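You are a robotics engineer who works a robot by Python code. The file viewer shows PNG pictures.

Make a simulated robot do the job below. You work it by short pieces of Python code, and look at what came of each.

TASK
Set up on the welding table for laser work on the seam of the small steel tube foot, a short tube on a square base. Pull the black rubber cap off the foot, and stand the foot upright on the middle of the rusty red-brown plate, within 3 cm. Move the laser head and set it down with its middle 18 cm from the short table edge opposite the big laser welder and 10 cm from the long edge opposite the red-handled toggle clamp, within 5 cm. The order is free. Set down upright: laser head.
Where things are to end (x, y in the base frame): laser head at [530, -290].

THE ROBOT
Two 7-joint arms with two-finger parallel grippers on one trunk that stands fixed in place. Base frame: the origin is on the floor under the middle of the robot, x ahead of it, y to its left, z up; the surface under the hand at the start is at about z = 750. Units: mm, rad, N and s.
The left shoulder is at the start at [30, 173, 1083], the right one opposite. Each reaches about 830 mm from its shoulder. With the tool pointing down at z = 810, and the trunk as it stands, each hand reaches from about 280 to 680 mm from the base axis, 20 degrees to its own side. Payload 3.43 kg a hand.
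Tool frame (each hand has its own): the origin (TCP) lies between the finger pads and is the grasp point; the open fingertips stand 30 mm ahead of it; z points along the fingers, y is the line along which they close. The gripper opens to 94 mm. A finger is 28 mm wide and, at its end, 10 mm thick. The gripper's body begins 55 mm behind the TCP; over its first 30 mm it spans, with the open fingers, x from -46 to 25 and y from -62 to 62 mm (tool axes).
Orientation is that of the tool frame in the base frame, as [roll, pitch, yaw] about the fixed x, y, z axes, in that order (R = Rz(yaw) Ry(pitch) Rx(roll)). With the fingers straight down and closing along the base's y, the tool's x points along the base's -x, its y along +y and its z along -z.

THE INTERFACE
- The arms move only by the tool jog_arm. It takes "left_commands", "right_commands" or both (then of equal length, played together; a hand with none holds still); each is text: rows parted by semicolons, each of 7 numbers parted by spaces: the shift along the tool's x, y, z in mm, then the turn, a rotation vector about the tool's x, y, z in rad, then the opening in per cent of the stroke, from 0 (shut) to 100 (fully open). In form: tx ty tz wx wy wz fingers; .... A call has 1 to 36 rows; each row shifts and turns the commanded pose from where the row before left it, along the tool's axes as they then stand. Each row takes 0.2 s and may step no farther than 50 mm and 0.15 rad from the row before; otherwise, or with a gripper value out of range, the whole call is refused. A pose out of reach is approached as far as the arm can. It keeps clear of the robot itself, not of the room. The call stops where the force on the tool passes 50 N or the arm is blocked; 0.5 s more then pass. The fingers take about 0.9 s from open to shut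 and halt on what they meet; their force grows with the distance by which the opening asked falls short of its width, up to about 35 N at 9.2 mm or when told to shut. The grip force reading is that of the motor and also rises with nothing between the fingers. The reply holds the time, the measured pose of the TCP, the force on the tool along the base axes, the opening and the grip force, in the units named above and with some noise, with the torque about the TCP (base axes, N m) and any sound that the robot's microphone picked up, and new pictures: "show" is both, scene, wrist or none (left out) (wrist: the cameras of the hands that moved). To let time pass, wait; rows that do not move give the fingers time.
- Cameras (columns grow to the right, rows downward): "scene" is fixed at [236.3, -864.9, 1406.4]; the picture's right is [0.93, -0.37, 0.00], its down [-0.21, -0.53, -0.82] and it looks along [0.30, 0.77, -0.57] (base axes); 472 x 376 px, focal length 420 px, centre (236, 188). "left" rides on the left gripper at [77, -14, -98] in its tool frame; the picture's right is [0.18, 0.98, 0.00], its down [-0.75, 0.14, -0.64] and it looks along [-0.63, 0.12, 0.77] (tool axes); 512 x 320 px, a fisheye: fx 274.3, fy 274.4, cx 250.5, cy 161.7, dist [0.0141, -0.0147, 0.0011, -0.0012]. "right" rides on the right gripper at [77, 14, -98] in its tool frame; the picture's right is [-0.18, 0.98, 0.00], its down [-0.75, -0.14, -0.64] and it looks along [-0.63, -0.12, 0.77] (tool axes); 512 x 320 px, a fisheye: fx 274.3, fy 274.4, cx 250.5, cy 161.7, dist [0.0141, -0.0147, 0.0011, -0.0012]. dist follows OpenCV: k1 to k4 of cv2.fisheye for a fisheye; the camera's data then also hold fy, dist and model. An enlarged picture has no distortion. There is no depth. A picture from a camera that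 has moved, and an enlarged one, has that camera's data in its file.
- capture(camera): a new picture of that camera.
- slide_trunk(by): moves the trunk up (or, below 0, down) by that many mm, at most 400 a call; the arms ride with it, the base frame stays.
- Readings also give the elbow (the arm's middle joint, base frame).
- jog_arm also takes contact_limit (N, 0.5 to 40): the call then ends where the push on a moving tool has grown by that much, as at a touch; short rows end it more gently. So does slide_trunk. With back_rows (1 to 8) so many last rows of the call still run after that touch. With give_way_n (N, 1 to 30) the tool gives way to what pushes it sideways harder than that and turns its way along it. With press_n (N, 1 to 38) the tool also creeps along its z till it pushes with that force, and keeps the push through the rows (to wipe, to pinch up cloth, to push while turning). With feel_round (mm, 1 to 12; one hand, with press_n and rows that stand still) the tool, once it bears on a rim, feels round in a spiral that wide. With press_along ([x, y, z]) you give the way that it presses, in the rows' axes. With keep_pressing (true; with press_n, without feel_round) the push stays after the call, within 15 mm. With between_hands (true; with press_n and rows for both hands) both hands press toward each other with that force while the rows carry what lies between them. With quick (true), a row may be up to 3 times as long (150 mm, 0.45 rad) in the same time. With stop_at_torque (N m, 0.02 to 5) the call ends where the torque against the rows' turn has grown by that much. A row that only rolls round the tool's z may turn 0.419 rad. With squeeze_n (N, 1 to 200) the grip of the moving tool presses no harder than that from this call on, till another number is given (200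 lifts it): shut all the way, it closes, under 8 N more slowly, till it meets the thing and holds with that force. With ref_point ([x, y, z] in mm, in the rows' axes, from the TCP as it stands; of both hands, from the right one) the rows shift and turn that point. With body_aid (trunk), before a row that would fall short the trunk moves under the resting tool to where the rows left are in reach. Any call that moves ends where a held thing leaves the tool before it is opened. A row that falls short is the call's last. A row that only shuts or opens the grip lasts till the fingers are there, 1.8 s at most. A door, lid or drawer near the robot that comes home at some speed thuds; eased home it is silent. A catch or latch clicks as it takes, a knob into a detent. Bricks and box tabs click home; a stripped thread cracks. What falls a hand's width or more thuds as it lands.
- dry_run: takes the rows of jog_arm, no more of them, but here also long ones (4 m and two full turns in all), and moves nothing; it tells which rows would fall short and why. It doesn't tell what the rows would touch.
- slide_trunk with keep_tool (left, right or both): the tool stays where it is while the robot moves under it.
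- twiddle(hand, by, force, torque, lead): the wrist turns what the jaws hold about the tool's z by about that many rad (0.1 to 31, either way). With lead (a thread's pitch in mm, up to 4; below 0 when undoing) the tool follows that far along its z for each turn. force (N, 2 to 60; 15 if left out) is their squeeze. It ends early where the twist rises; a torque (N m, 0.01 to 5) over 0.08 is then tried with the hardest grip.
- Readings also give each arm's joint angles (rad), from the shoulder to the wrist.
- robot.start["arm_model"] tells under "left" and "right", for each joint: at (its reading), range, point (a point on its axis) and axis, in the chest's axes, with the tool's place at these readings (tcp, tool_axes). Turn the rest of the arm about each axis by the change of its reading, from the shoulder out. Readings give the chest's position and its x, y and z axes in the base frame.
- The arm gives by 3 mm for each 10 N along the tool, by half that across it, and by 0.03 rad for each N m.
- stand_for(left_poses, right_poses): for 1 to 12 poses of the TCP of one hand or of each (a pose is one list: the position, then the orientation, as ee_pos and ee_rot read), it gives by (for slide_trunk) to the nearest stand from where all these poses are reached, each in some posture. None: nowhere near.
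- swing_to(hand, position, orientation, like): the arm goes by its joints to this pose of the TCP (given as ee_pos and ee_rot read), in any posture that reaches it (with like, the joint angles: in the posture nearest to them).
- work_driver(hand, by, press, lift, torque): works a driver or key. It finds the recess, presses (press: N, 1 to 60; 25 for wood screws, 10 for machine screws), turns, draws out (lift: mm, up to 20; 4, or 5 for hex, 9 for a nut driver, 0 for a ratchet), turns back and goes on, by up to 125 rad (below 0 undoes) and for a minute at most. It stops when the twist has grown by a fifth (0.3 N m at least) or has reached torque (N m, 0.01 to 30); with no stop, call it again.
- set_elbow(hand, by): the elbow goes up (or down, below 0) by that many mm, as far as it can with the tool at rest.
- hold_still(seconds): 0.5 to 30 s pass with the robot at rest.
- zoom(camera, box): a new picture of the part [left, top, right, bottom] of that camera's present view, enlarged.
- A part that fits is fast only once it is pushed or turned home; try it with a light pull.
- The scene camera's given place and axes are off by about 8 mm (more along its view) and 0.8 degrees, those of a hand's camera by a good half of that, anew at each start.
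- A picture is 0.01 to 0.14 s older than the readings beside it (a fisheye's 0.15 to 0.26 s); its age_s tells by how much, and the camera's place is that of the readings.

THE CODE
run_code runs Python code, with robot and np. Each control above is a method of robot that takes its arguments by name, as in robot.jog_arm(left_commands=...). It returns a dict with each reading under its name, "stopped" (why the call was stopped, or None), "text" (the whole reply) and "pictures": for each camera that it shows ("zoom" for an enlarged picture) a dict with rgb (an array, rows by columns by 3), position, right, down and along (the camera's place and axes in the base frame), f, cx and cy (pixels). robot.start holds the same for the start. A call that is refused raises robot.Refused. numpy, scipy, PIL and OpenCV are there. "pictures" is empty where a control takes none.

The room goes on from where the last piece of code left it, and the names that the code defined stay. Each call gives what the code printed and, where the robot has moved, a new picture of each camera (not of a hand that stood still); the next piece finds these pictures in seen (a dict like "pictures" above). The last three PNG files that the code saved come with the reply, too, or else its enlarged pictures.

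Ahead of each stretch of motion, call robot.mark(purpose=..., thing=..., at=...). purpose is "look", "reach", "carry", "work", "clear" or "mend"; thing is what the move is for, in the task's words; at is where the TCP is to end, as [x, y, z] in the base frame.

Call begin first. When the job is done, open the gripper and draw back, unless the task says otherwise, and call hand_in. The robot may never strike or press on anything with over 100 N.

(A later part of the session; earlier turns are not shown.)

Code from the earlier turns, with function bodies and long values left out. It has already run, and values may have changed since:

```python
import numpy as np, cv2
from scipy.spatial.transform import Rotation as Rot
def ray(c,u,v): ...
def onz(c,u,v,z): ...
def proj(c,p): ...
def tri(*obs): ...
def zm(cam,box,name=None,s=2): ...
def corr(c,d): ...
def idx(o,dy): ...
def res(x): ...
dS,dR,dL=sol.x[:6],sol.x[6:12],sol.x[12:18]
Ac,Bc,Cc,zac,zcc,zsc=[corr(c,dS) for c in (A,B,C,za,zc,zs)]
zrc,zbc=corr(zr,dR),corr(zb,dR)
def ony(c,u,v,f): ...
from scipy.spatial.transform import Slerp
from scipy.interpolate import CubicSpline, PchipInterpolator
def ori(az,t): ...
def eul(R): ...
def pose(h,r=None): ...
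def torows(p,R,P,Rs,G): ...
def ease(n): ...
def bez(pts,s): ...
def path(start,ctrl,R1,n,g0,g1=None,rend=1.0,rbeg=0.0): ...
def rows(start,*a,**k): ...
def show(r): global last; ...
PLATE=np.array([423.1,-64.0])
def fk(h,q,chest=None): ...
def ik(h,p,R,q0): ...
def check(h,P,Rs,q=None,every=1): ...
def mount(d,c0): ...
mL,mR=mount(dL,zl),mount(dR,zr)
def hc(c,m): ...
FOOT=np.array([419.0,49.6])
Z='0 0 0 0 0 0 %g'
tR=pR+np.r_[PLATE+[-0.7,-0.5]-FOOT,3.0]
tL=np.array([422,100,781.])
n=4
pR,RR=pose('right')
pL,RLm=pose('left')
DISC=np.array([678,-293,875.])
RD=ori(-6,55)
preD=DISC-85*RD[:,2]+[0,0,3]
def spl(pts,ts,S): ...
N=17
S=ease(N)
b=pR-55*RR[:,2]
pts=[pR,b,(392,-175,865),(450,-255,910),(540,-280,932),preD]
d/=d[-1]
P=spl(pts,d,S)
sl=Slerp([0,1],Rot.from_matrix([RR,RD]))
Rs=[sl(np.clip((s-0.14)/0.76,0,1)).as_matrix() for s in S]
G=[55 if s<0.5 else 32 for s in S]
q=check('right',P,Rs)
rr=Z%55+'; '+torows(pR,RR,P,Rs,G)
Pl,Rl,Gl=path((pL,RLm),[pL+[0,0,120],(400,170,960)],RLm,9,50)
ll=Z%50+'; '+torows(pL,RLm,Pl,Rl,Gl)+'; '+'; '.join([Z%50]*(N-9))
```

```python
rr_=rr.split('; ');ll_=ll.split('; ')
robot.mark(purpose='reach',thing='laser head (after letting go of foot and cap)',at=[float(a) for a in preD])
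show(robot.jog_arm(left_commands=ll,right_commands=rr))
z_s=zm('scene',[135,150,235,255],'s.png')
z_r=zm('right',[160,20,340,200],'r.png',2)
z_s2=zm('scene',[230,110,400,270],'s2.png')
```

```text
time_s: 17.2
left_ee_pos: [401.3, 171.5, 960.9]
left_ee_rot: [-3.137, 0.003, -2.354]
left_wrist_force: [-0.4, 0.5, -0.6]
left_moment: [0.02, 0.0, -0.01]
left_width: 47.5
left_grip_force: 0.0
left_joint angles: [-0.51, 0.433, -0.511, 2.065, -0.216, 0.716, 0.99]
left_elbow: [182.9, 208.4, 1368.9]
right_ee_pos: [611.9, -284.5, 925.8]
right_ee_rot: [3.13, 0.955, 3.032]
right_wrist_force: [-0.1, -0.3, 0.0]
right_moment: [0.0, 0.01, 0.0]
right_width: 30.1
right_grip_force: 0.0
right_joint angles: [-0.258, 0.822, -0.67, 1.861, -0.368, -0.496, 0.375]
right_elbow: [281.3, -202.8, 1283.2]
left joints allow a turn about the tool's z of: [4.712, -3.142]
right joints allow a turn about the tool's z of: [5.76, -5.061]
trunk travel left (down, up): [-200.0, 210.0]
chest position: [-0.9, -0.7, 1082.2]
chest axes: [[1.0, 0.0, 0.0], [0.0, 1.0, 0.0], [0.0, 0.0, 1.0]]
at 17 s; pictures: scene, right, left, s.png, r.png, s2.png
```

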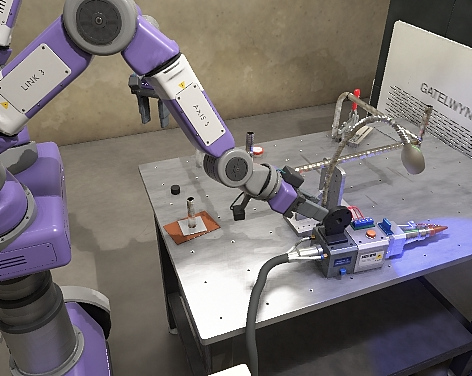

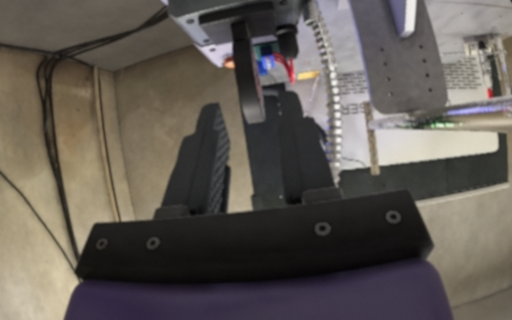

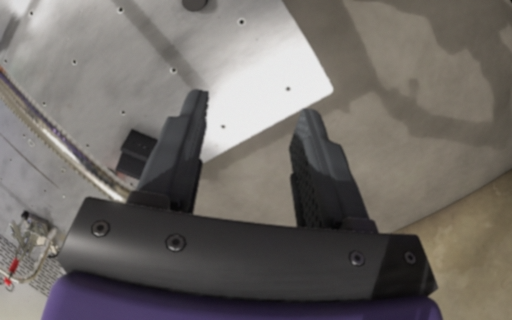

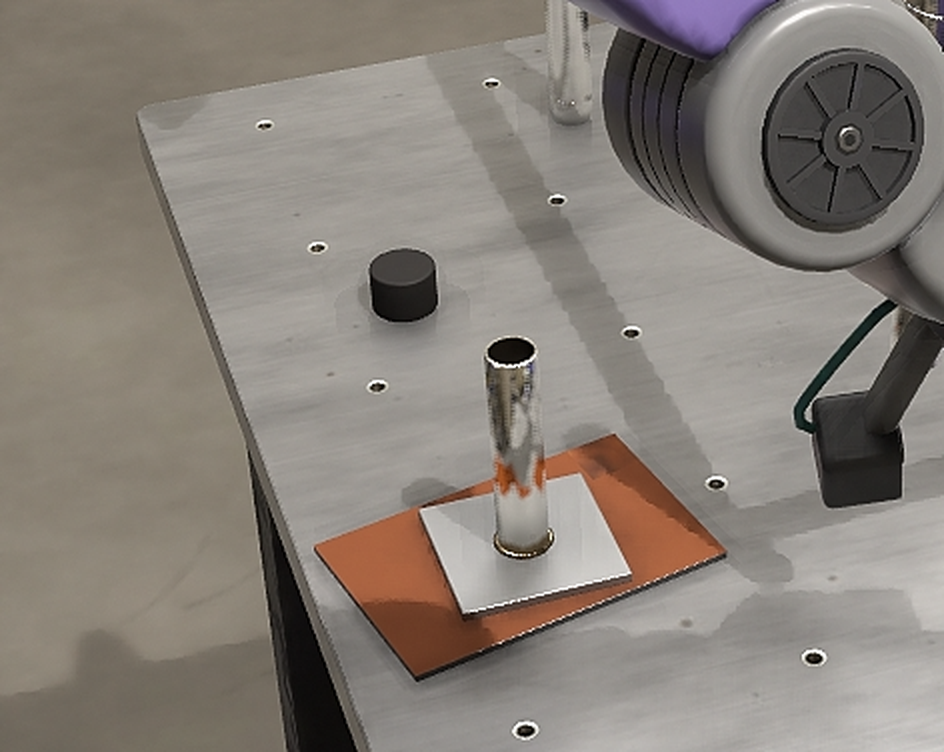

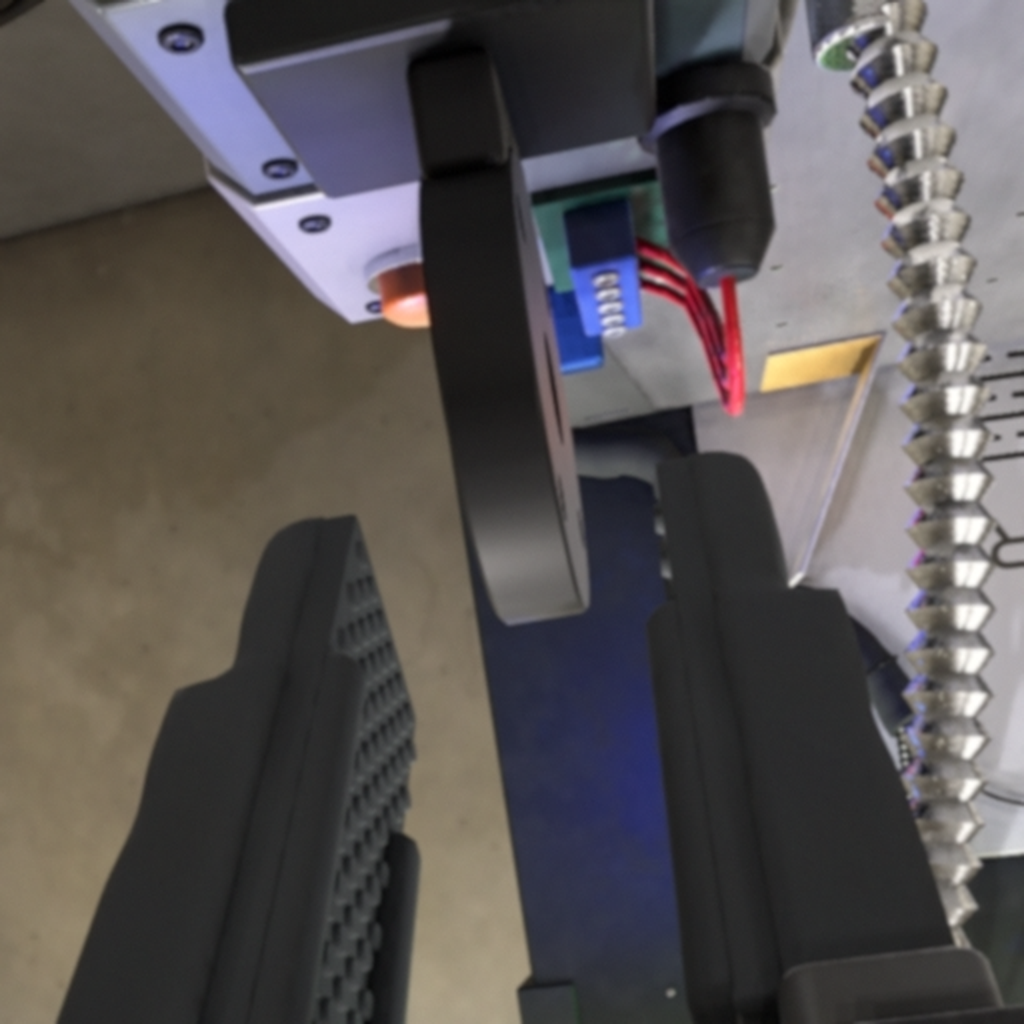

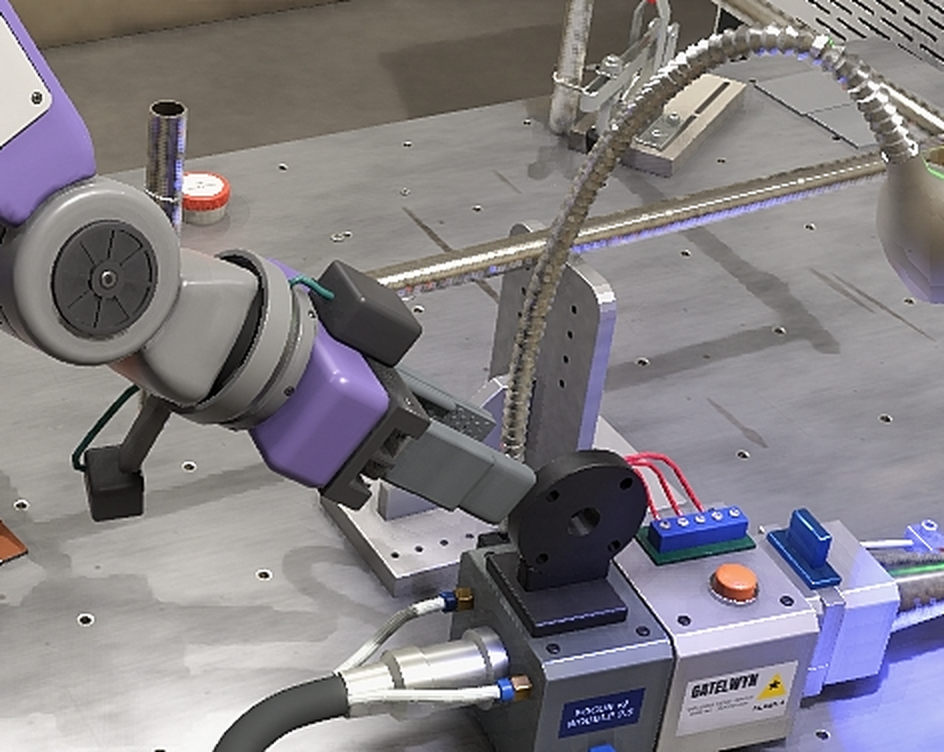

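```python
cs=corr(z_s,dS)
print('foot',onz(cs,524/2,541/2,754.5),'plate',np.mean([onz(cs,u/2,v/2,750.5) for u,v in[(315,548),(615,434),(726,553),(418,677)]],axis=0))
cr=hc(z_r,mR)
for n,a,b,c in[('a',(440,727),(106,253),(181,37)),('b',(661,686),(119,331),(280,168)),('d',(762,659),(124,367),(315,223)),('term1',(716,425),(236,408),(606,280))]:
    print(n,tri((zac,a[0]/2,a[1]/2),(cr,c[0]/2,c[1]/2)),tri((zac,a[0]/2,a[1]/2),(zbc,*b),(cr,c[0]/2,c[1]/2)))
print('gland top',tri((zbc,280,378),(cr,727/2,275/2)))
print('neck',tri((zac,372/2,588/2),(cr,412/2,62/2)))
pR,RR=pose('right')
def tl(p): return RR.T@(np.array(p)-pR)
# disc rim points assuming a cylinder with axis through DISC
ax=np.array([np.sin(np.radians(6)),np.cos(np.radians(6)),0])
def rim(c,u,v,C=np.array([678,-293,874.]),r=31.5):
    o,d=ray(c,u,v);o2=(o-C)-ax*((o-C)@ax);d2=d-ax*(d@ax)
    a,b_,c_=d2@d2,2*o2@d2,o2@o2-r*r;D=max(b_*b_-4*a*c_,0)
    return o+d*(-b_-np.sqrt(D))/(2*a)
for p in[(422,180),(510,170),(432,350),(532,340),(462,520),(560,510),(505,622),(585,610)]:
    q=rim(cr,p[0]/2,p[1]/2);print(p,q,tl(q))
for p in[(357,517),(657,465)]:
    o,d=ray(cr,p[0]/2,p[1]/2);o,d=tl(o),RR.T@d;print('tip',o+d*(30-o[2])/d[2])
```

```text
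foot [424.35 -66.25 754.5 ] plate [423.21 -65.75 750.5 ]
a (array([ 654.9, -324.6,  828.2]), [1.3, 1.3]) (array([ 654.6, -324.1,  827.7]), [1.1, 1.2, 1.7])
b (array([ 698.4, -329. ,  828.1]), [1.4, 1.4]) (array([ 698.2, -328.5,  827.6]), [1.2, 1.1, 1.7])
d (array([ 718.3, -330.9,  830. ]), [1.4, 1.4]) (array([ 718. , -330.5,  829.6]), [1.2, 1.0, 1.7])
term1 (array([ 736.7, -284.9,  844.6]), [1.4, 1.4]) (array([ 736.5, -284.5,  844.2]), [1.3, 1.0, 1.7])
gland top (array([ 705.5, -261.9,  858.3]), [0.6, 0.6])
neck (array([ 656.6, -296.1,  837.6]), [1.4, 1.4])
(422, 180) [ 652.97 -295.6   854.35] [34.04 -7.41 75.5 ]
(510, 170) [ 653.12 -284.82  855.64] [33.58  3.34 74.04]
(432, 350) [ 646.09 -295.98  876.15] [20.18 -8.34 57.35]
(532, 340) [ 647.4  -284.31  877.13] [19.36  3.42 56.94]
(462, 520) [ 653.89 -297.39  894.95] [ 0.26 -8.84 52.94]
(560, 510) [ 655.83 -285.38  895.69] [-0.7   3.31 53.16]
(505, 622) [ 679.55 -299.49  906.43] [-23.97  -8.28  67.33]
(585, 610) [ 680.74 -287.99  906.58] [-24.05   3.28  67.31]
tip [ 14.3  -16.25  30.  ]
tip [14.43 15.47 30.  ]
at 17 s; pictures: none, as the robot has not moved
```

```python
c2=corr(z_s2,dS)
gs=np.array([(513,450),(517,400),(528,330),(548,270),(575,200),(612,128)])/2
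gd=np.array([np.interp(np.linspace(0,5,101),range(6),gs[:,k]) for k in(0,1)]).T
goal=pR+RR@np.array([-0.5,-2.1,90.0])
for p in[(905,100),(935,300),(948,500),(950,700),(945,850)]:
    best=min((tri((cr,p[0]/2,p[1]/2),(c2,*g)) for g in gd),key=lambda t:t[1][0]);print(best,'in tool at goal',RR.T@(best[0]-goal))
print(goal)
```

```text
(array([ 685.8, -231.9,  853.3]), [7.5, 7.5]) in tool at goal [20.58 61.34  7.84]
(array([ 681.1, -235.9,  874.1]), [0.1, 0.1]) in tool at goal [ 6.04 57.03 -7.68]
(array([ 678.6, -237.5,  900.7]), [0.2, 0.2]) in tool at goal [-14.34  55.36 -24.96]
(array([ 676.2, -240.9,  926.7]), [0.1, 0.1]) in tool at goal [-34.4   51.91 -41.66]
(array([ 675.2, -244. ,  946.3]), [0.2, 0.2]) in tool at goal [-50.02  48.86 -53.55]
[ 685.11 -293.62  874.21]
at 17 s; pictures: none, as the robot has not moved
```

```python
goal=pR+RR@np.array([-0.5,-2.1,88.5])
rr=rows((pR,RR),[pR+RR@np.array([-0.5,-3,30]),goal],ori(-6,55),8,27)+'; '+Z%0+'; '+Z%0
robot.mark(purpose='reach',thing='laser head',at=[float(a) for a in goal])
show(robot.jog_arm(right_commands=rr))
z_r=zm('right',[160,40,370,230],'r.png',2)
z_s2=zm('scene',[270,150,460,300],'s2.png')
```

```text
time_s: 20.1
left_ee_pos: [401.4, 171.5, 960.9]
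left_ee_rot: [-3.139, 0.003, -2.354]
left_wrist_force: [0.6, -0.5, -0.8]
left_mean force: [-0.29, 0.34, 0.1]
left_moment: [-0.02, -0.03, 0.03]
left_width: 47.5
left_grip_force: 0.1
left_joint angles: [-0.51, 0.435, -0.511, 2.065, -0.216, 0.716, 0.99]
left_elbow: [181.9, 206.2, 1366.1]
right_ee_pos: [685.0, -292.7, 873.8]
right_ee_rot: [-3.141, 0.96, 3.039]
right_wrist_force: [0.2, 0.2, 0.3]
right_mean force: [-0.12, 0.7, 0.46]
right_moment: [0.09, -0.07, 0.12]
right_width: 16.5
right_grip_force: 34.8
right_joint angles: [-0.119, 1.061, -0.593, 1.482, -0.419, -0.391, 0.483]
right_elbow: [325.3, -205.5, 1214.1]
right joints allow a turn about the tool's z of: [5.76, -5.061]
trunk travel left (down, up): [-200.0, 210.0]
chest position: [-0.9, -0.7, 1082.2]
chest axes: [[1.0, 0.0, 0.0], [0.0, 1.0, 0.0], [0.0, 0.0, 1.0]]
at 20 s; pictures: scene, right, r.png, s2.png
```

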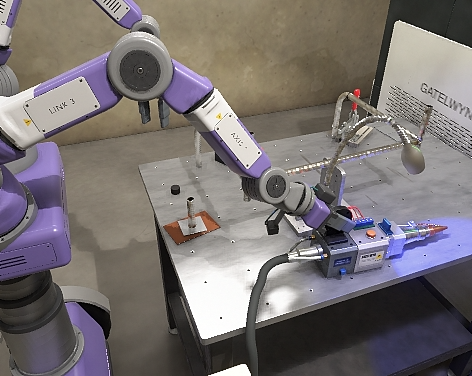

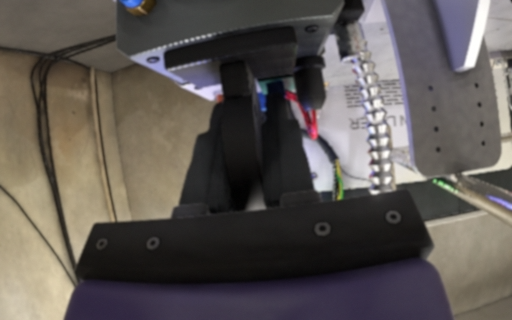

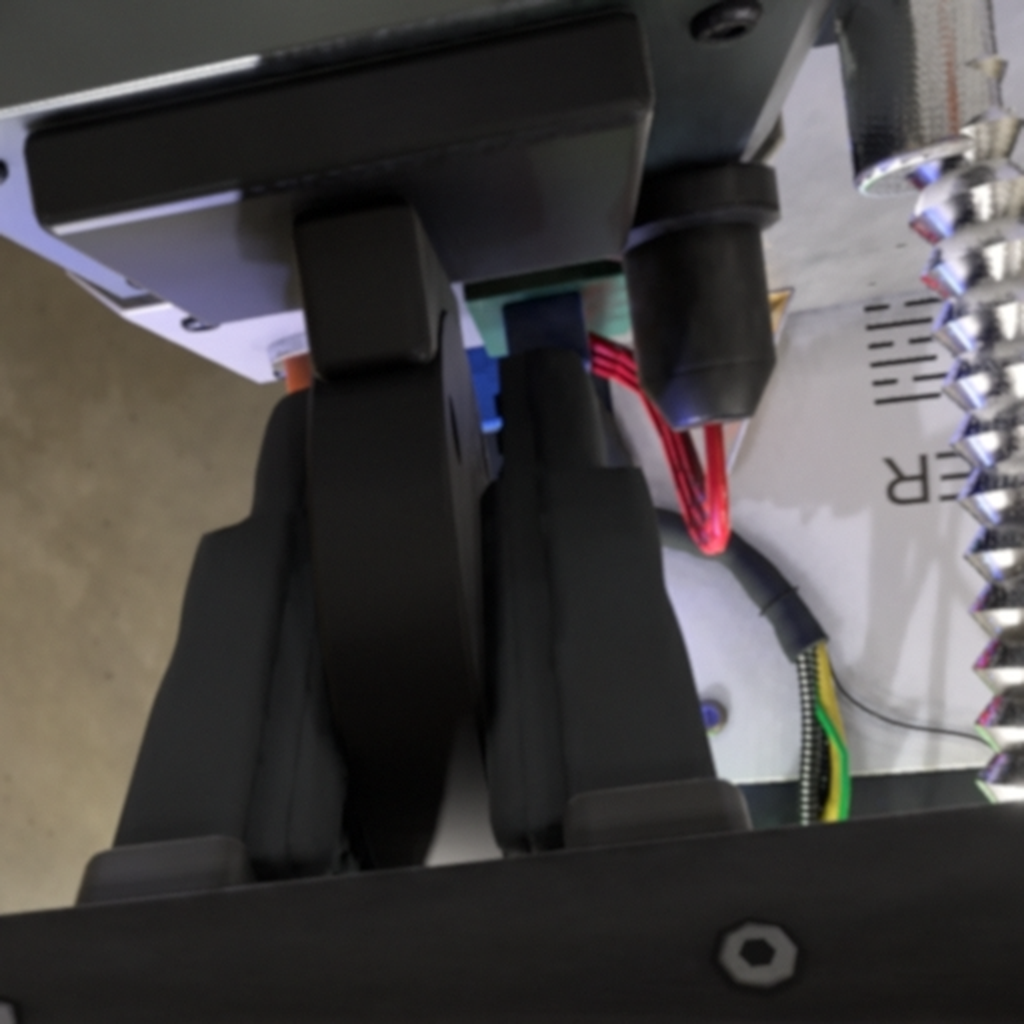

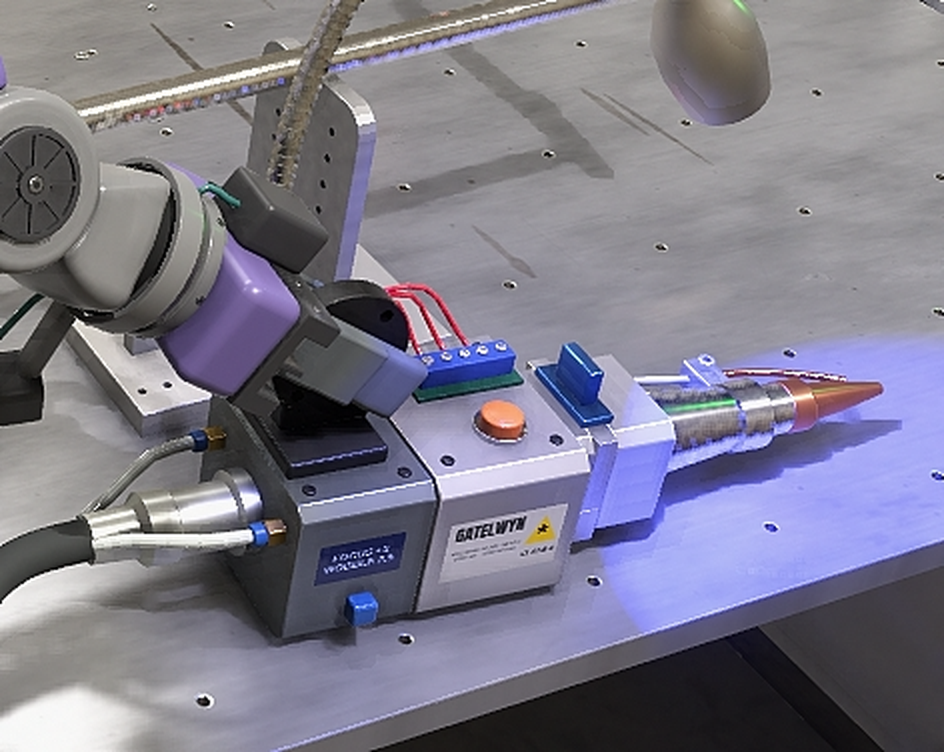

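```python
pG,RG=pose('right')
rr=rows((pG,RG),[pG+[0,0,25]],RG,6,0)+'; '+Z%0+'; '+Z%0
robot.mark(purpose='carry',thing='laser head',at=[float(a) for a in pG+[-240,9,0]])
show(robot.jog_arm(right_commands=rr))
z_s3=zm('scene',[270,150,460,300],'s2.png')
```

```text
time_s: 22.2
left_ee_pos: [401.3, 171.2, 960.9]
left_ee_rot: [-3.139, 0.003, -2.354]
left_wrist_force: [0.2, -0.3, -0.2]
left_mean force: [-0.07, -0.06, 0.22]
left_moment: [0.02, -0.01, 0.0]
left_width: 47.5
left_grip_force: 0.2
left_joint angles: [-0.51, 0.435, -0.511, 2.065, -0.216, 0.716, 0.99]
left_elbow: [181.9, 206.2, 1366.1]
right_ee_pos: [683.0, -295.8, 900.3]
right_ee_rot: [-3.136, 0.963, 3.038]
right_wrist_force: [1.5, -1.3, 0.2]
right_mean force: [0.31, -0.62, 0.07]
right_moment: [-0.09, -0.17, 0.13]
right_width: 16.4
right_grip_force: 35.5
right_joint angles: [-0.129, 0.995, -0.583, 1.504, -0.442, -0.351, 0.48]
right_elbow: [315.4, -207.8, 1228.4]
right joints allow a turn about the tool's z of: [5.76, -5.061]
trunk travel left (down, up): [-200.0, 210.0]
chest position: [-1.0, -1.1, 1082.2]
chest axes: [[1.0, 0.0, 0.0001], [0.0, 1.0, 0.0004], [-0.0001, -0.0004, 1.0]]
at 22 s; pictures: scene, right, s2.png
```

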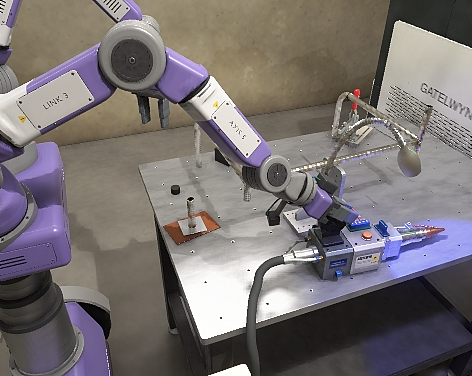

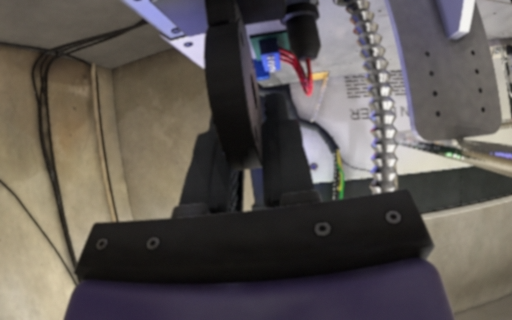

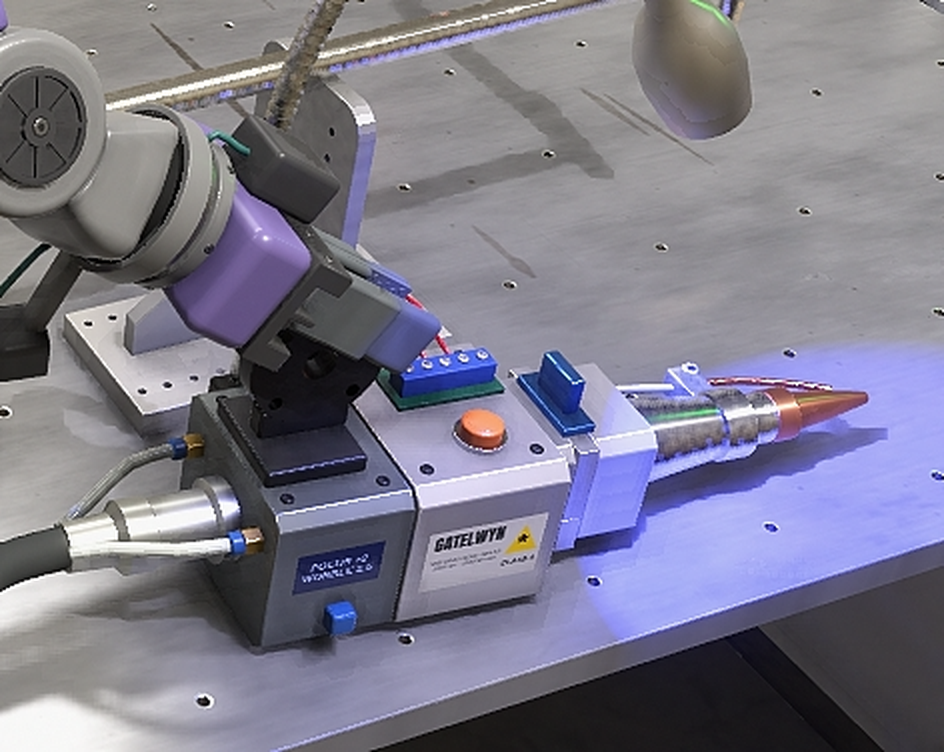

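```python
z_r3=zm('right',[160,20,370,230],'r.png',2)
z_s4=zm('scene',[295,185,375,250],'s2.png')
z_s5=zm('scene',[200,220,400,376],'s3.png')
c4=corr(z_s4,dS);c3=corr(z_s3,dS);c2b=corr(z_s2,dS)
for n,a,b in[('screw a',(309,490),(287,498)),('screw b',(404,472),(383,481)),('screw d',(447,460),(427,469)),('screw e',(556,440),(537,449))]:
    print(n,onz(c2b,a[0]/2,a[1]/2,826.5),onz(c3,b[0]/2,b[1]/2,826.5))
print('tip',onz(c2b,882/2,386/2,789),onz(c3,867/2,396/2,789))
```

```text
screw a [ 654.47 -324.69  826.5 ] [ 643.27 -325.69  826.5 ]
screw b [ 698.08 -329.21  826.5 ] [ 686.59 -330.88  826.5 ]
screw d [ 719.57 -329.22  826.5 ] [ 708.28 -331.05  826.5 ]
screw e [ 771.2  -334.92  826.5 ] [ 759.89 -336.89  826.5 ]
tip [ 974.86 -324.21  789.  ] [ 962.68 -327.5   789.  ]
at 23 s; pictures: r.png, s2.png, s3.png
```

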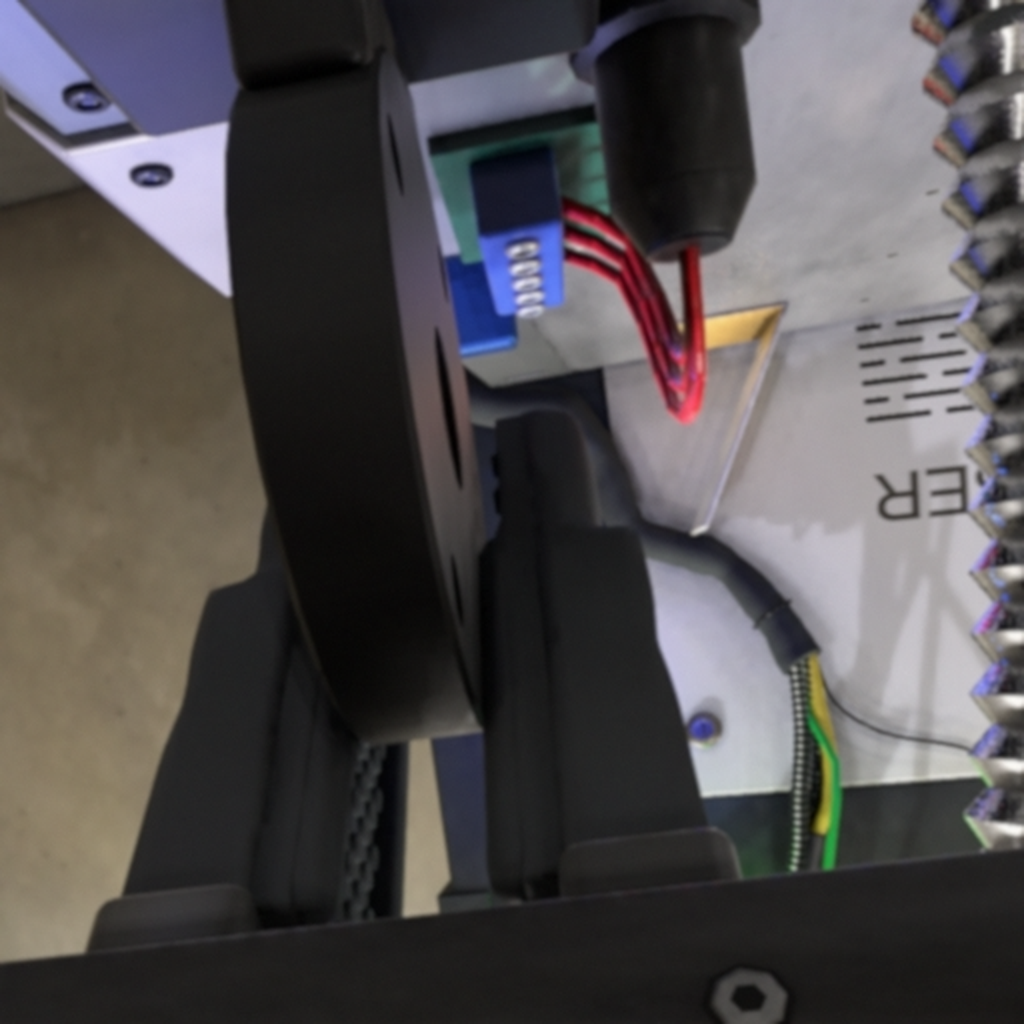

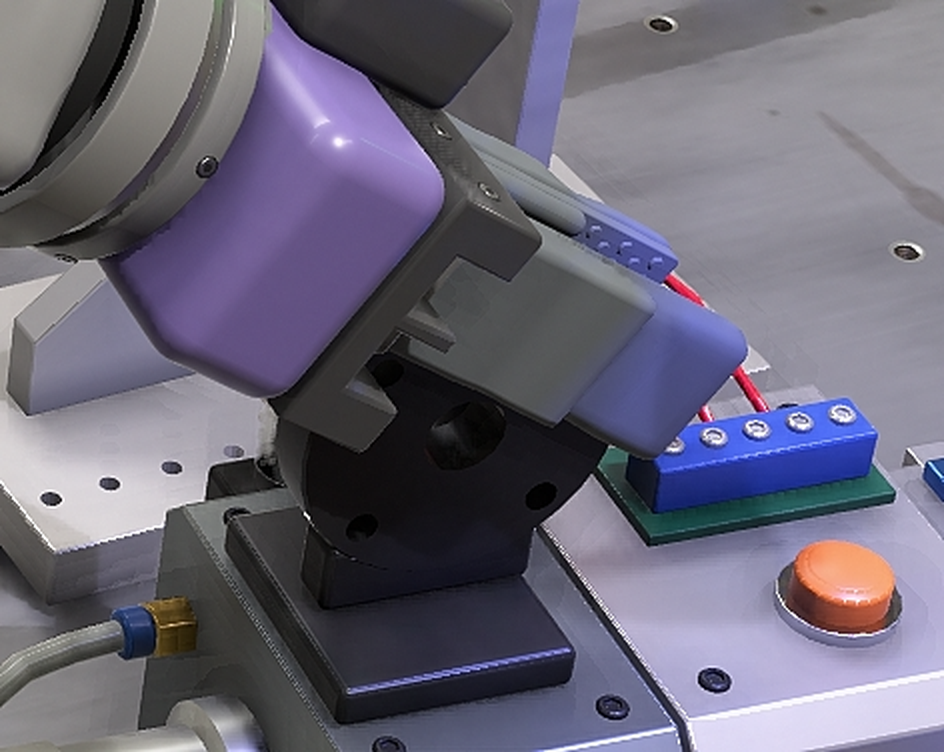

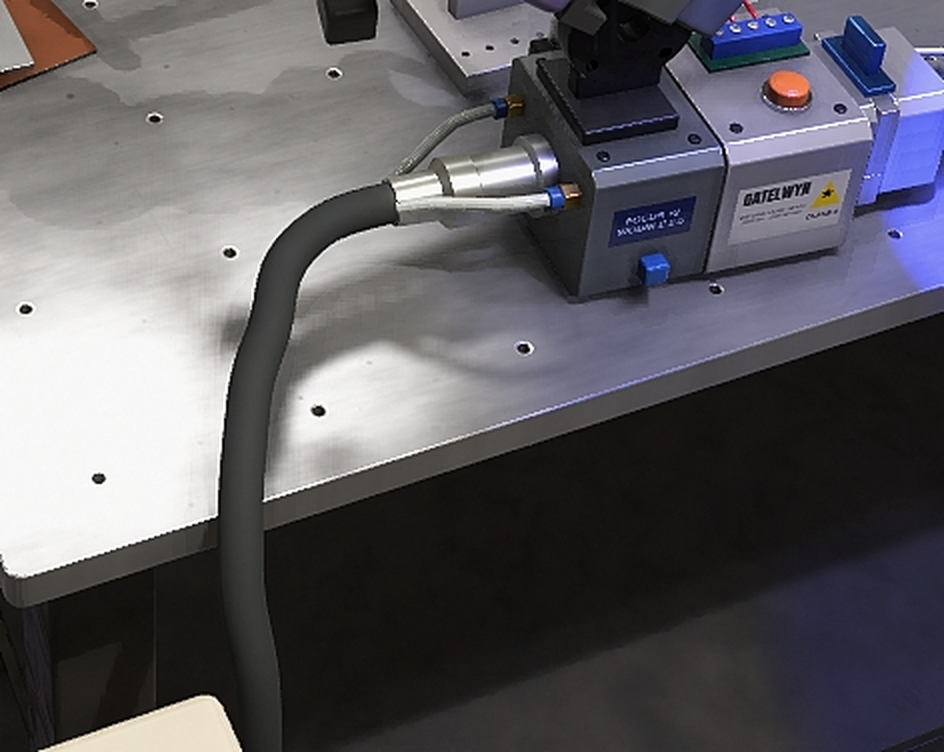

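```python
sh=np.array([-11.3,-1.4,0])
YAW=-6.3
Hx=np.array([np.cos(np.radians(YAW)),np.sin(np.radians(YAW)),0]);Hy=np.array([-Hx[1],Hx[0],0]);Hm=np.array([Hx,Hy,[0,0,1]]).T
cr3=hc(z_r3,mR)
print('hole near face',tri((c4,465/2,437/2),(cr3,449/2,408/2)))
DC=np.array([666.8,-294.2,874.6])
for p in[(236,110),(378,100),(240,300),(400,300),(290,590),(440,580),(365,740),(478,725)]:
    q=rim(cr3,p[0]/2,p[1]/2,DC);print(p,Hm.T@(q-DC))
goose=[ony(zsc,u/2,v/2,f)+sh+[0,0,2] for (u,v),f in [((380,570),58),((386,490),55),((400,420),50),((425,350),46),((450,290),40),((485,235),35),((520,195),30),((600,165),22),((680,195),12),((730,265),5)]]
goose=np.array([np.interp(np.linspace(0,9,60),range(10),np.array(goose)[:,k]) for k in range(3)]).T
print(goose[::6].round())
post=np.array([(529,-165,z) for z in range(871,1041,5)],float)
disc=np.array([DC+Hm@[31.5*np.cos(a),s,31.5*np.sin(a)] for a in np.linspace(0,2*np.pi,60) for s in(-6,6)])
def boxes(w):
    return {'rail':((-25,-62,-105),(25,62,-55)),'motor':((-46,-22,-108),(-25,22,-60)),'flange':((-42,-42,-170),(42,42,-105)),'wrist':((-55,-55,-255),(55,55,-170)),'cam':((65,-5,-132),(110,33,-88)),
     'f1':((-14,w/2,-55),(14,w/2+17,12)),'f2':((-14,-w/2-17,-55),(14,-w/2,12)),'t1':((-14,w/2,12),(14,w/2+10,30)),'t2':((-14,-w/2-10,12),(14,-w/2,30))}
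def clear(p,R,w,pts,r):
    q=(pts-p)@R;best=(1e9,'')
    for n,(lo,hi) in boxes(w).items():
        d=np.linalg.norm(np.maximum(np.maximum(np.array(lo)-q,q-np.array(hi)),0),axis=1).min()-r
        best=min(best,(round(float(d)),n))
    return best
def rimori(t,L):
    return Hm@Rot.from_euler('y',-t,degrees=True).as_matrix()@Rot.from_euler('x',L,degrees=True).as_matrix()@ori(90,0)
RM=rimori(20,15);print(Hm.T@RM)
gM=DC-15*RM[:,2]
preM=gM-50*RM[:,2]
p0,R0_=pose('right')
N=16;S=ease(N)
pts=[p0,p0+Hm@[-22,-2,30],p0+Hm@[-45,-14,48],preM]
d=np.r_[0,np.cumsum(np.linalg.norm(np.diff(np.array(pts,float),axis=0),axis=1))];d/=d[-1]
P=spl(pts,[0,.25,.55,1],S)
sl=Slerp([0,1],Rot.from_matrix([R0_,RM]));print(np.linalg.norm(Rot.from_matrix(R0_.T@RM).as_rotvec()))
u=np.r_[0,0,0,np.cumsum([.5]+[1]*11+[.5])];u/=u[-1]
Rs=[sl(a).as_matrix() for a in u]
G=[34]*6+[90]*10
for p,R,g in zip(P+[gM],Rs+[RM],G+[90]): print(p.round(),clear(p,R,g*.94,goose,6.5),clear(p,R,g*.94,disc,0),clear(p,R,g*.94,post,10))
q=check('right',P+[gM,gM+[-230,10,0]],Rs+[RM,RM],every=3)
```

```text
hole near face (array([ 672.6, -292.8,  870.8]), [5.1, 5.1])
(236, 110) [-26.34  -4.54 -17.24]
(378, 100) [-27.46   5.69 -15.48]
(240, 300) [-31.35  -5.2   -2.79]
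(400, 300) [-31.52   5.61  -0.85]
(290, 590) [-26.57  -6.    16.86]
(440, 580) [-26.04   5.01  17.76]
(365, 740) [-7.8  -5.68 30.51]
(478, 725) [-7.76  4.66 30.53]
[[ 672. -237.  835.]
 [ 667. -239.  887.]
 [ 665. -243.  932.]
 [ 669. -247.  972.]
 [ 673. -253. 1007.]
 [ 680. -259. 1037.]
 [ 690. -264. 1060.]
 [ 709. -272. 1077.]
 [ 740. -283. 1081.]
 [ 773. -295. 1062.]]
[[ 0.09 -0.94  0.33]
 [-0.97  0.    0.26]
 [-0.24 -0.34 -0.91]]
1.5983971803726522
[ 681. -295.  904.] (6, 'rail') (10, 'f1') (48, 'wrist')
[ 677. -295.  910.] (10, 'f1') (10, 'f1') (48, 'wrist')
[ 672. -295.  916.] (10, 'f1') (10, 'f1') (48, 'wrist')
[ 667. -295.  924.] (10, 'f1') (9, 'f1') (53, 'wrist')
[ 660. -296.  931.] (11, 'f1') (7, 't1') (63, 'wrist')
[ 653. -297.  938.] (11, 'f1') (4, 't1') (73, 'rail')
[ 645. -300.  943.] (-1, 't1') (24, 't1') (75, 'rail')
[ 639. -303.  947.] (12, 't1') (22, 't1') (79, 'rail')
[ 636. -306.  949.] (22, 't1') (23, 't1') (85, 'rail')
[ 634. -307.  948.] (30, 't1') (24, 't1') (90, 'rail')
[ 634. -308.  946.] (37, 't1') (25, 't1') (95, 'rail')
[ 636. -309.  944.] (43, 't1') (25, 't1') (100, 'rail')
[ 638. -309.  941.] (44, 'motor') (24, 't1') (105, 'rail')
[ 640. -309.  938.] (40, 'motor') (23, 't1') (111, 'rail')
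[ 642. -309.  935.] (35, 'motor') (23, 't1') (116, 'flange')
[ 644. -309.  934.] (33, 'motor') (23, 't1') (118, 'flange')
[ 661. -298.  888.] (17, 'motor') (11, 'f1') (103, 'wrist')
1 [ 681. -295.  904.] w [ 513. -277. 1021.] el [ 316. -207. 1236.] d 496 [-0.14  0.98 -0.59  1.53 -0.44 -0.36  0.47] 0.0
4 [ 667. -295.  924.] w [ 500. -282. 1043.] el [ 302. -216. 1257.] d 483 [-0.14  0.89 -0.58  1.6  -0.53 -0.35  0.45] 0.0
7 [ 645. -300.  943.] w [ 492. -319. 1078.] el [ 272. -272. 1277.] d 483 [ 0.06  0.74 -0.34  1.6  -1.31 -0.25  0.65] 0.0
10 [ 634. -307.  948.] w [ 504. -347. 1101.] el [ 280. -250. 1276.] d 503 [-0.05  0.78 -0.59  1.5  -1.92 -0.51  0.98] 0.0
13 [ 638. -309.  941.] w [ 538. -357. 1113.] el [ 301. -239. 1252.] d 540 [-0.07  0.89 -0.69  1.28 -2.19 -0.75  0.97] 0.0
16 [ 644. -309.  934.] w [ 570. -354. 1120.] el [ 317. -232. 1225.] d 570 [-0.06  0.99 -0.74  1.07 -2.36 -0.93  0.9 ] 0.0
18 [ 431. -288.  888.] w [ 358. -333. 1074.] el [ 206. -292. 1329.] d 364 [ 0.07  0.47 -0.44  2.13 -2.22 -0.31  0.29] 0.0
at 23 s; pictures: none, as the robot has not moved
```

```python
G=[32]*8+[90]*8
rr=Z%32+'; '+torows(p0,R0_,P,Rs,G)
t=robot.dry_run(right_commands=rr+'; 0 0 25 0 0 0 90; 0 0 25 0 0 0 90')['text'];print(t)
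if t.startswith('every'):
    robot.mark(purpose='mend',thing='laser head',at=[float(a) for a in preM])
    show(robot.jog_arm(right_commands=rr))
    z_r=zm('right',[140,10,370,230],'r.png',2)
    z_s2=zm('scene',[270,130,420,280],'s2.png')
```

```text
every row is in reach
time_s: 26.8
left_ee_pos: [401.2, 171.4, 961.0]
left_ee_rot: [-3.137, 0.003, -2.354]
left_wrist_force: [-0.6, -0.5, 0.6]
left_moment: [0.01, -0.04, 0.0]
left_width: 47.5
left_grip_force: 0.1
left_joint angles: [-0.51, 0.435, -0.511, 2.065, -0.216, 0.714, 0.99]
left_elbow: [182.2, 207.3, 1367.0]
right_ee_pos: [643.4, -307.8, 933.2]
right_ee_rot: [-2.786, 0.246, -1.59]
right_wrist_force: [0.2, -0.1, -0.4]
right_moment: [0.01, 0.02, 0.01]
right_width: 85.0
right_grip_force: 0.1
right_joint angles: [-0.007, 0.969, -0.609, 1.058, -2.501, -0.894, 0.965]
right_elbow: [314.4, -246.7, 1225.5]
right joints allow a turn about the tool's z of: [2.269, -4.014]
trunk travel left (down, up): [-200.0, 210.0]
chest position: [-1.0, -0.8, 1082.6]
chest axes: [[1.0, 0.0, 0.0001], [0.0, 1.0, 0.0001], [-0.0001, -0.0001, 1.0]]
at 27 s; pictures: scene, right, r.png, s2.png
```

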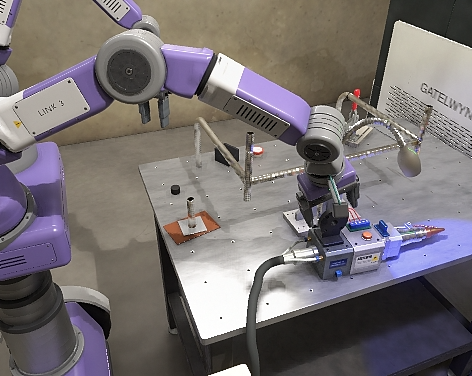

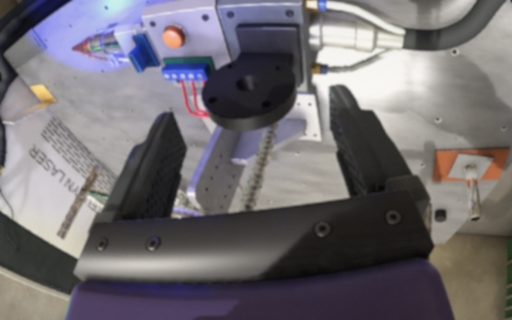

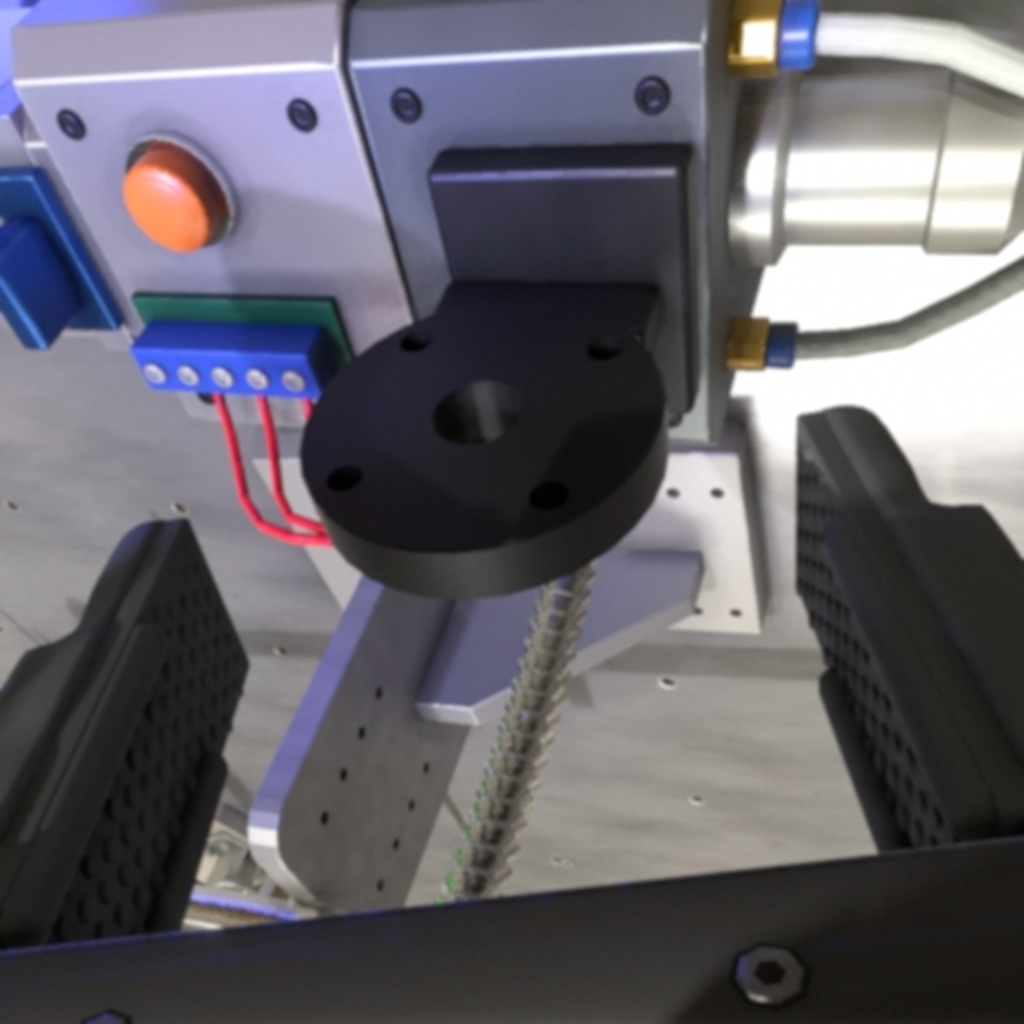

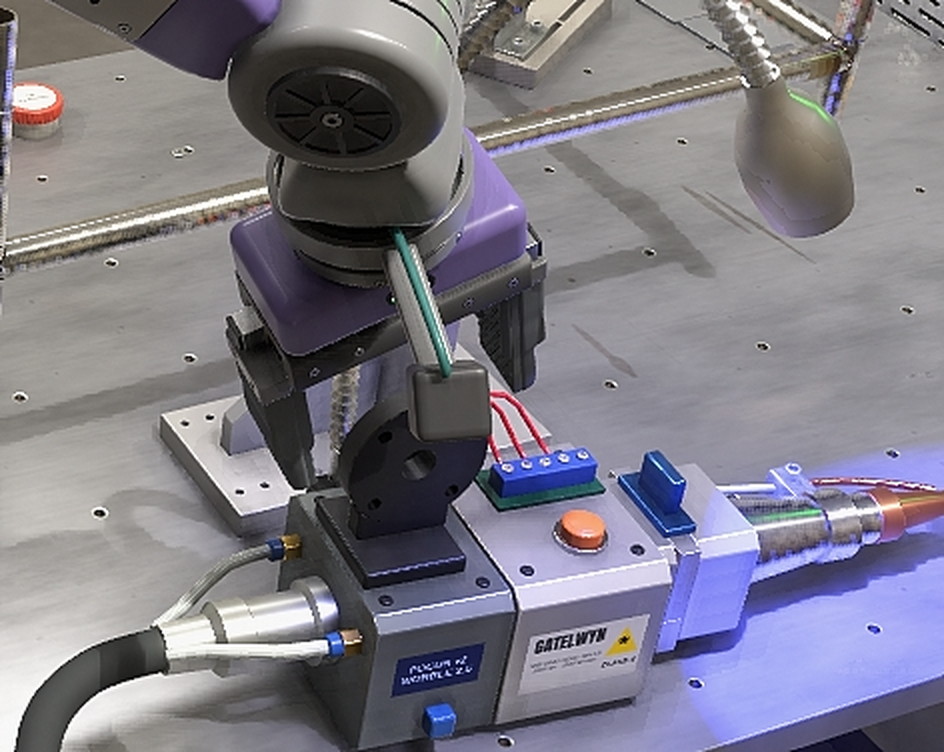

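```python
cr=hc(z_r,mR);c2=corr(z_s2,dS)
pR,RR=pose('right')
def onface(c,u,v,s):
    o,d=ray(c,u,v);return o+d*((DC+s*Hy-o)@Hy)/(d@Hy)
hs=[onface(cr,u/2,v/2,-6) for u,v in[(415,342),(604,350),(344,478),(549,495)]]
print([Hm.T@(h-DC) for h in hs]);m=np.mean(hs,0)+6*Hy;print(m,tl(m))
print('rim',[Hm.T@(onface(cr,u/2,v/2,-6)-DC) for u,v in[(302,455),(665,405),(450,552),(656,286),(452,283)]])
print('hole',tri((cr,478/2,411/2),(c2,418/2,464/2)))
for a,b in[((652,95),(386,600)),((406,104),(483,582)),((301,115),(527,570)),((71,123),(637,550))]:
    print(tri((cr,a[0]/2,a[1]/2),(c2,b[0]/2,b[1]/2)),onz(c2,b[0]/2,b[1]/2,826.5))
for p in[(186,520),(800,416)]:
    o,d=ray(cr,p[0]/2,p[1]/2);o,d=tl(o),RR.T@d;print('tip',o+d*(30-o[2])/d[2])
```

```text
[array([ 18.41,  -6.  , -17.3 ]), array([-16.59,  -6.  , -17.17]), array([18.42, -6.  , 17.67]), array([-16.48,  -6.  ,  17.5 ])]
[ 667.74 -294.3   874.78] [ 0.69 -1.65 64.69]
rim [array([28.14, -6.  , 13.23]), array([-29.73,  -6.  ,  -4.25]), array([-4.72, -6.  , 30.91]), array([-21.61,  -6.  , -35.19]), array([ 17.16,  -6.  , -34.89])]
hole (array([ 672.8, -292.7,  864.8]), [0.3, 0.3])
(array([ 645.4, -322.5,  822.9]), [0.4, 0.4]) [ 643.17 -326.05  826.5 ]
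(array([ 690.1, -327. ,  822.2]), [0.1, 0.1]) [ 686.82 -330.81  826.5 ]
(array([ 710.3, -329. ,  824.3]), [0.2, 0.2]) [ 708.32 -330.98  826.5 ]
(array([ 760.9, -335.6,  825.7]), [0.5, 0.5]) [ 759.46 -336.77  826.5 ]
tip [ 12.38 -42.19  30.  ]
tip [12.52 43.74 30.  ]
at 27 s; pictures: none, as the robot has not moved
```

```python
goal=pR+RR@np.array([1.5,-2.2,49.5])
rr=rows((pR,RR),[goal],RM,5,85)+'; '+Z%0+'; '+Z%0
robot.mark(purpose='reach',thing='laser head',at=[float(a) for a in goal])
show(robot.jog_arm(right_commands=rr))
z_r=zm('right',[140,10,370,230],'r.png',2)
z_s2=zm('scene',[270,150,460,300],'s2.png')
```

```text
time_s: 29.2
left_ee_pos: [401.3, 171.5, 960.9]
left_ee_rot: [-3.139, 0.003, -2.354]
left_wrist_force: [-0.2, -0.4, 0.1]
left_mean force: [-0.03, -0.28, -0.19]
left_moment: [-0.03, 0.02, 0.0]
left_width: 47.5
left_grip_force: 0.1
left_joint angles: [-0.51, 0.435, -0.511, 2.065, -0.216, 0.714, 0.99]
left_elbow: [182.2, 208.0, 1366.5]
right_ee_pos: [663.5, -298.8, 888.6]
right_ee_rot: [-2.78, 0.242, -1.587]
right_wrist_force: [0.4, -0.1, 1.0]
right_mean force: [0.37, 0.23, 0.14]
right_moment: [-0.01, 0.1, 0.04]
right_width: 62.4
right_grip_force: 35.0
right_joint angles: [0.035, 1.105, -0.595, 0.935, -2.466, -0.869, 0.974]
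right_elbow: [333.7, -241.9, 1184.2]
right joints allow a turn about the tool's z of: [2.094, -4.014]
trunk travel left (down, up): [-200.0, 210.0]
chest position: [-0.9, -0.7, 1082.6]
chest axes: [[1.0, 0.0, 0.0], [0.0, 1.0, 0.0], [0.0, 0.0, 1.0]]
at 29 s; pictures: scene, right, r.png, s2.png
```

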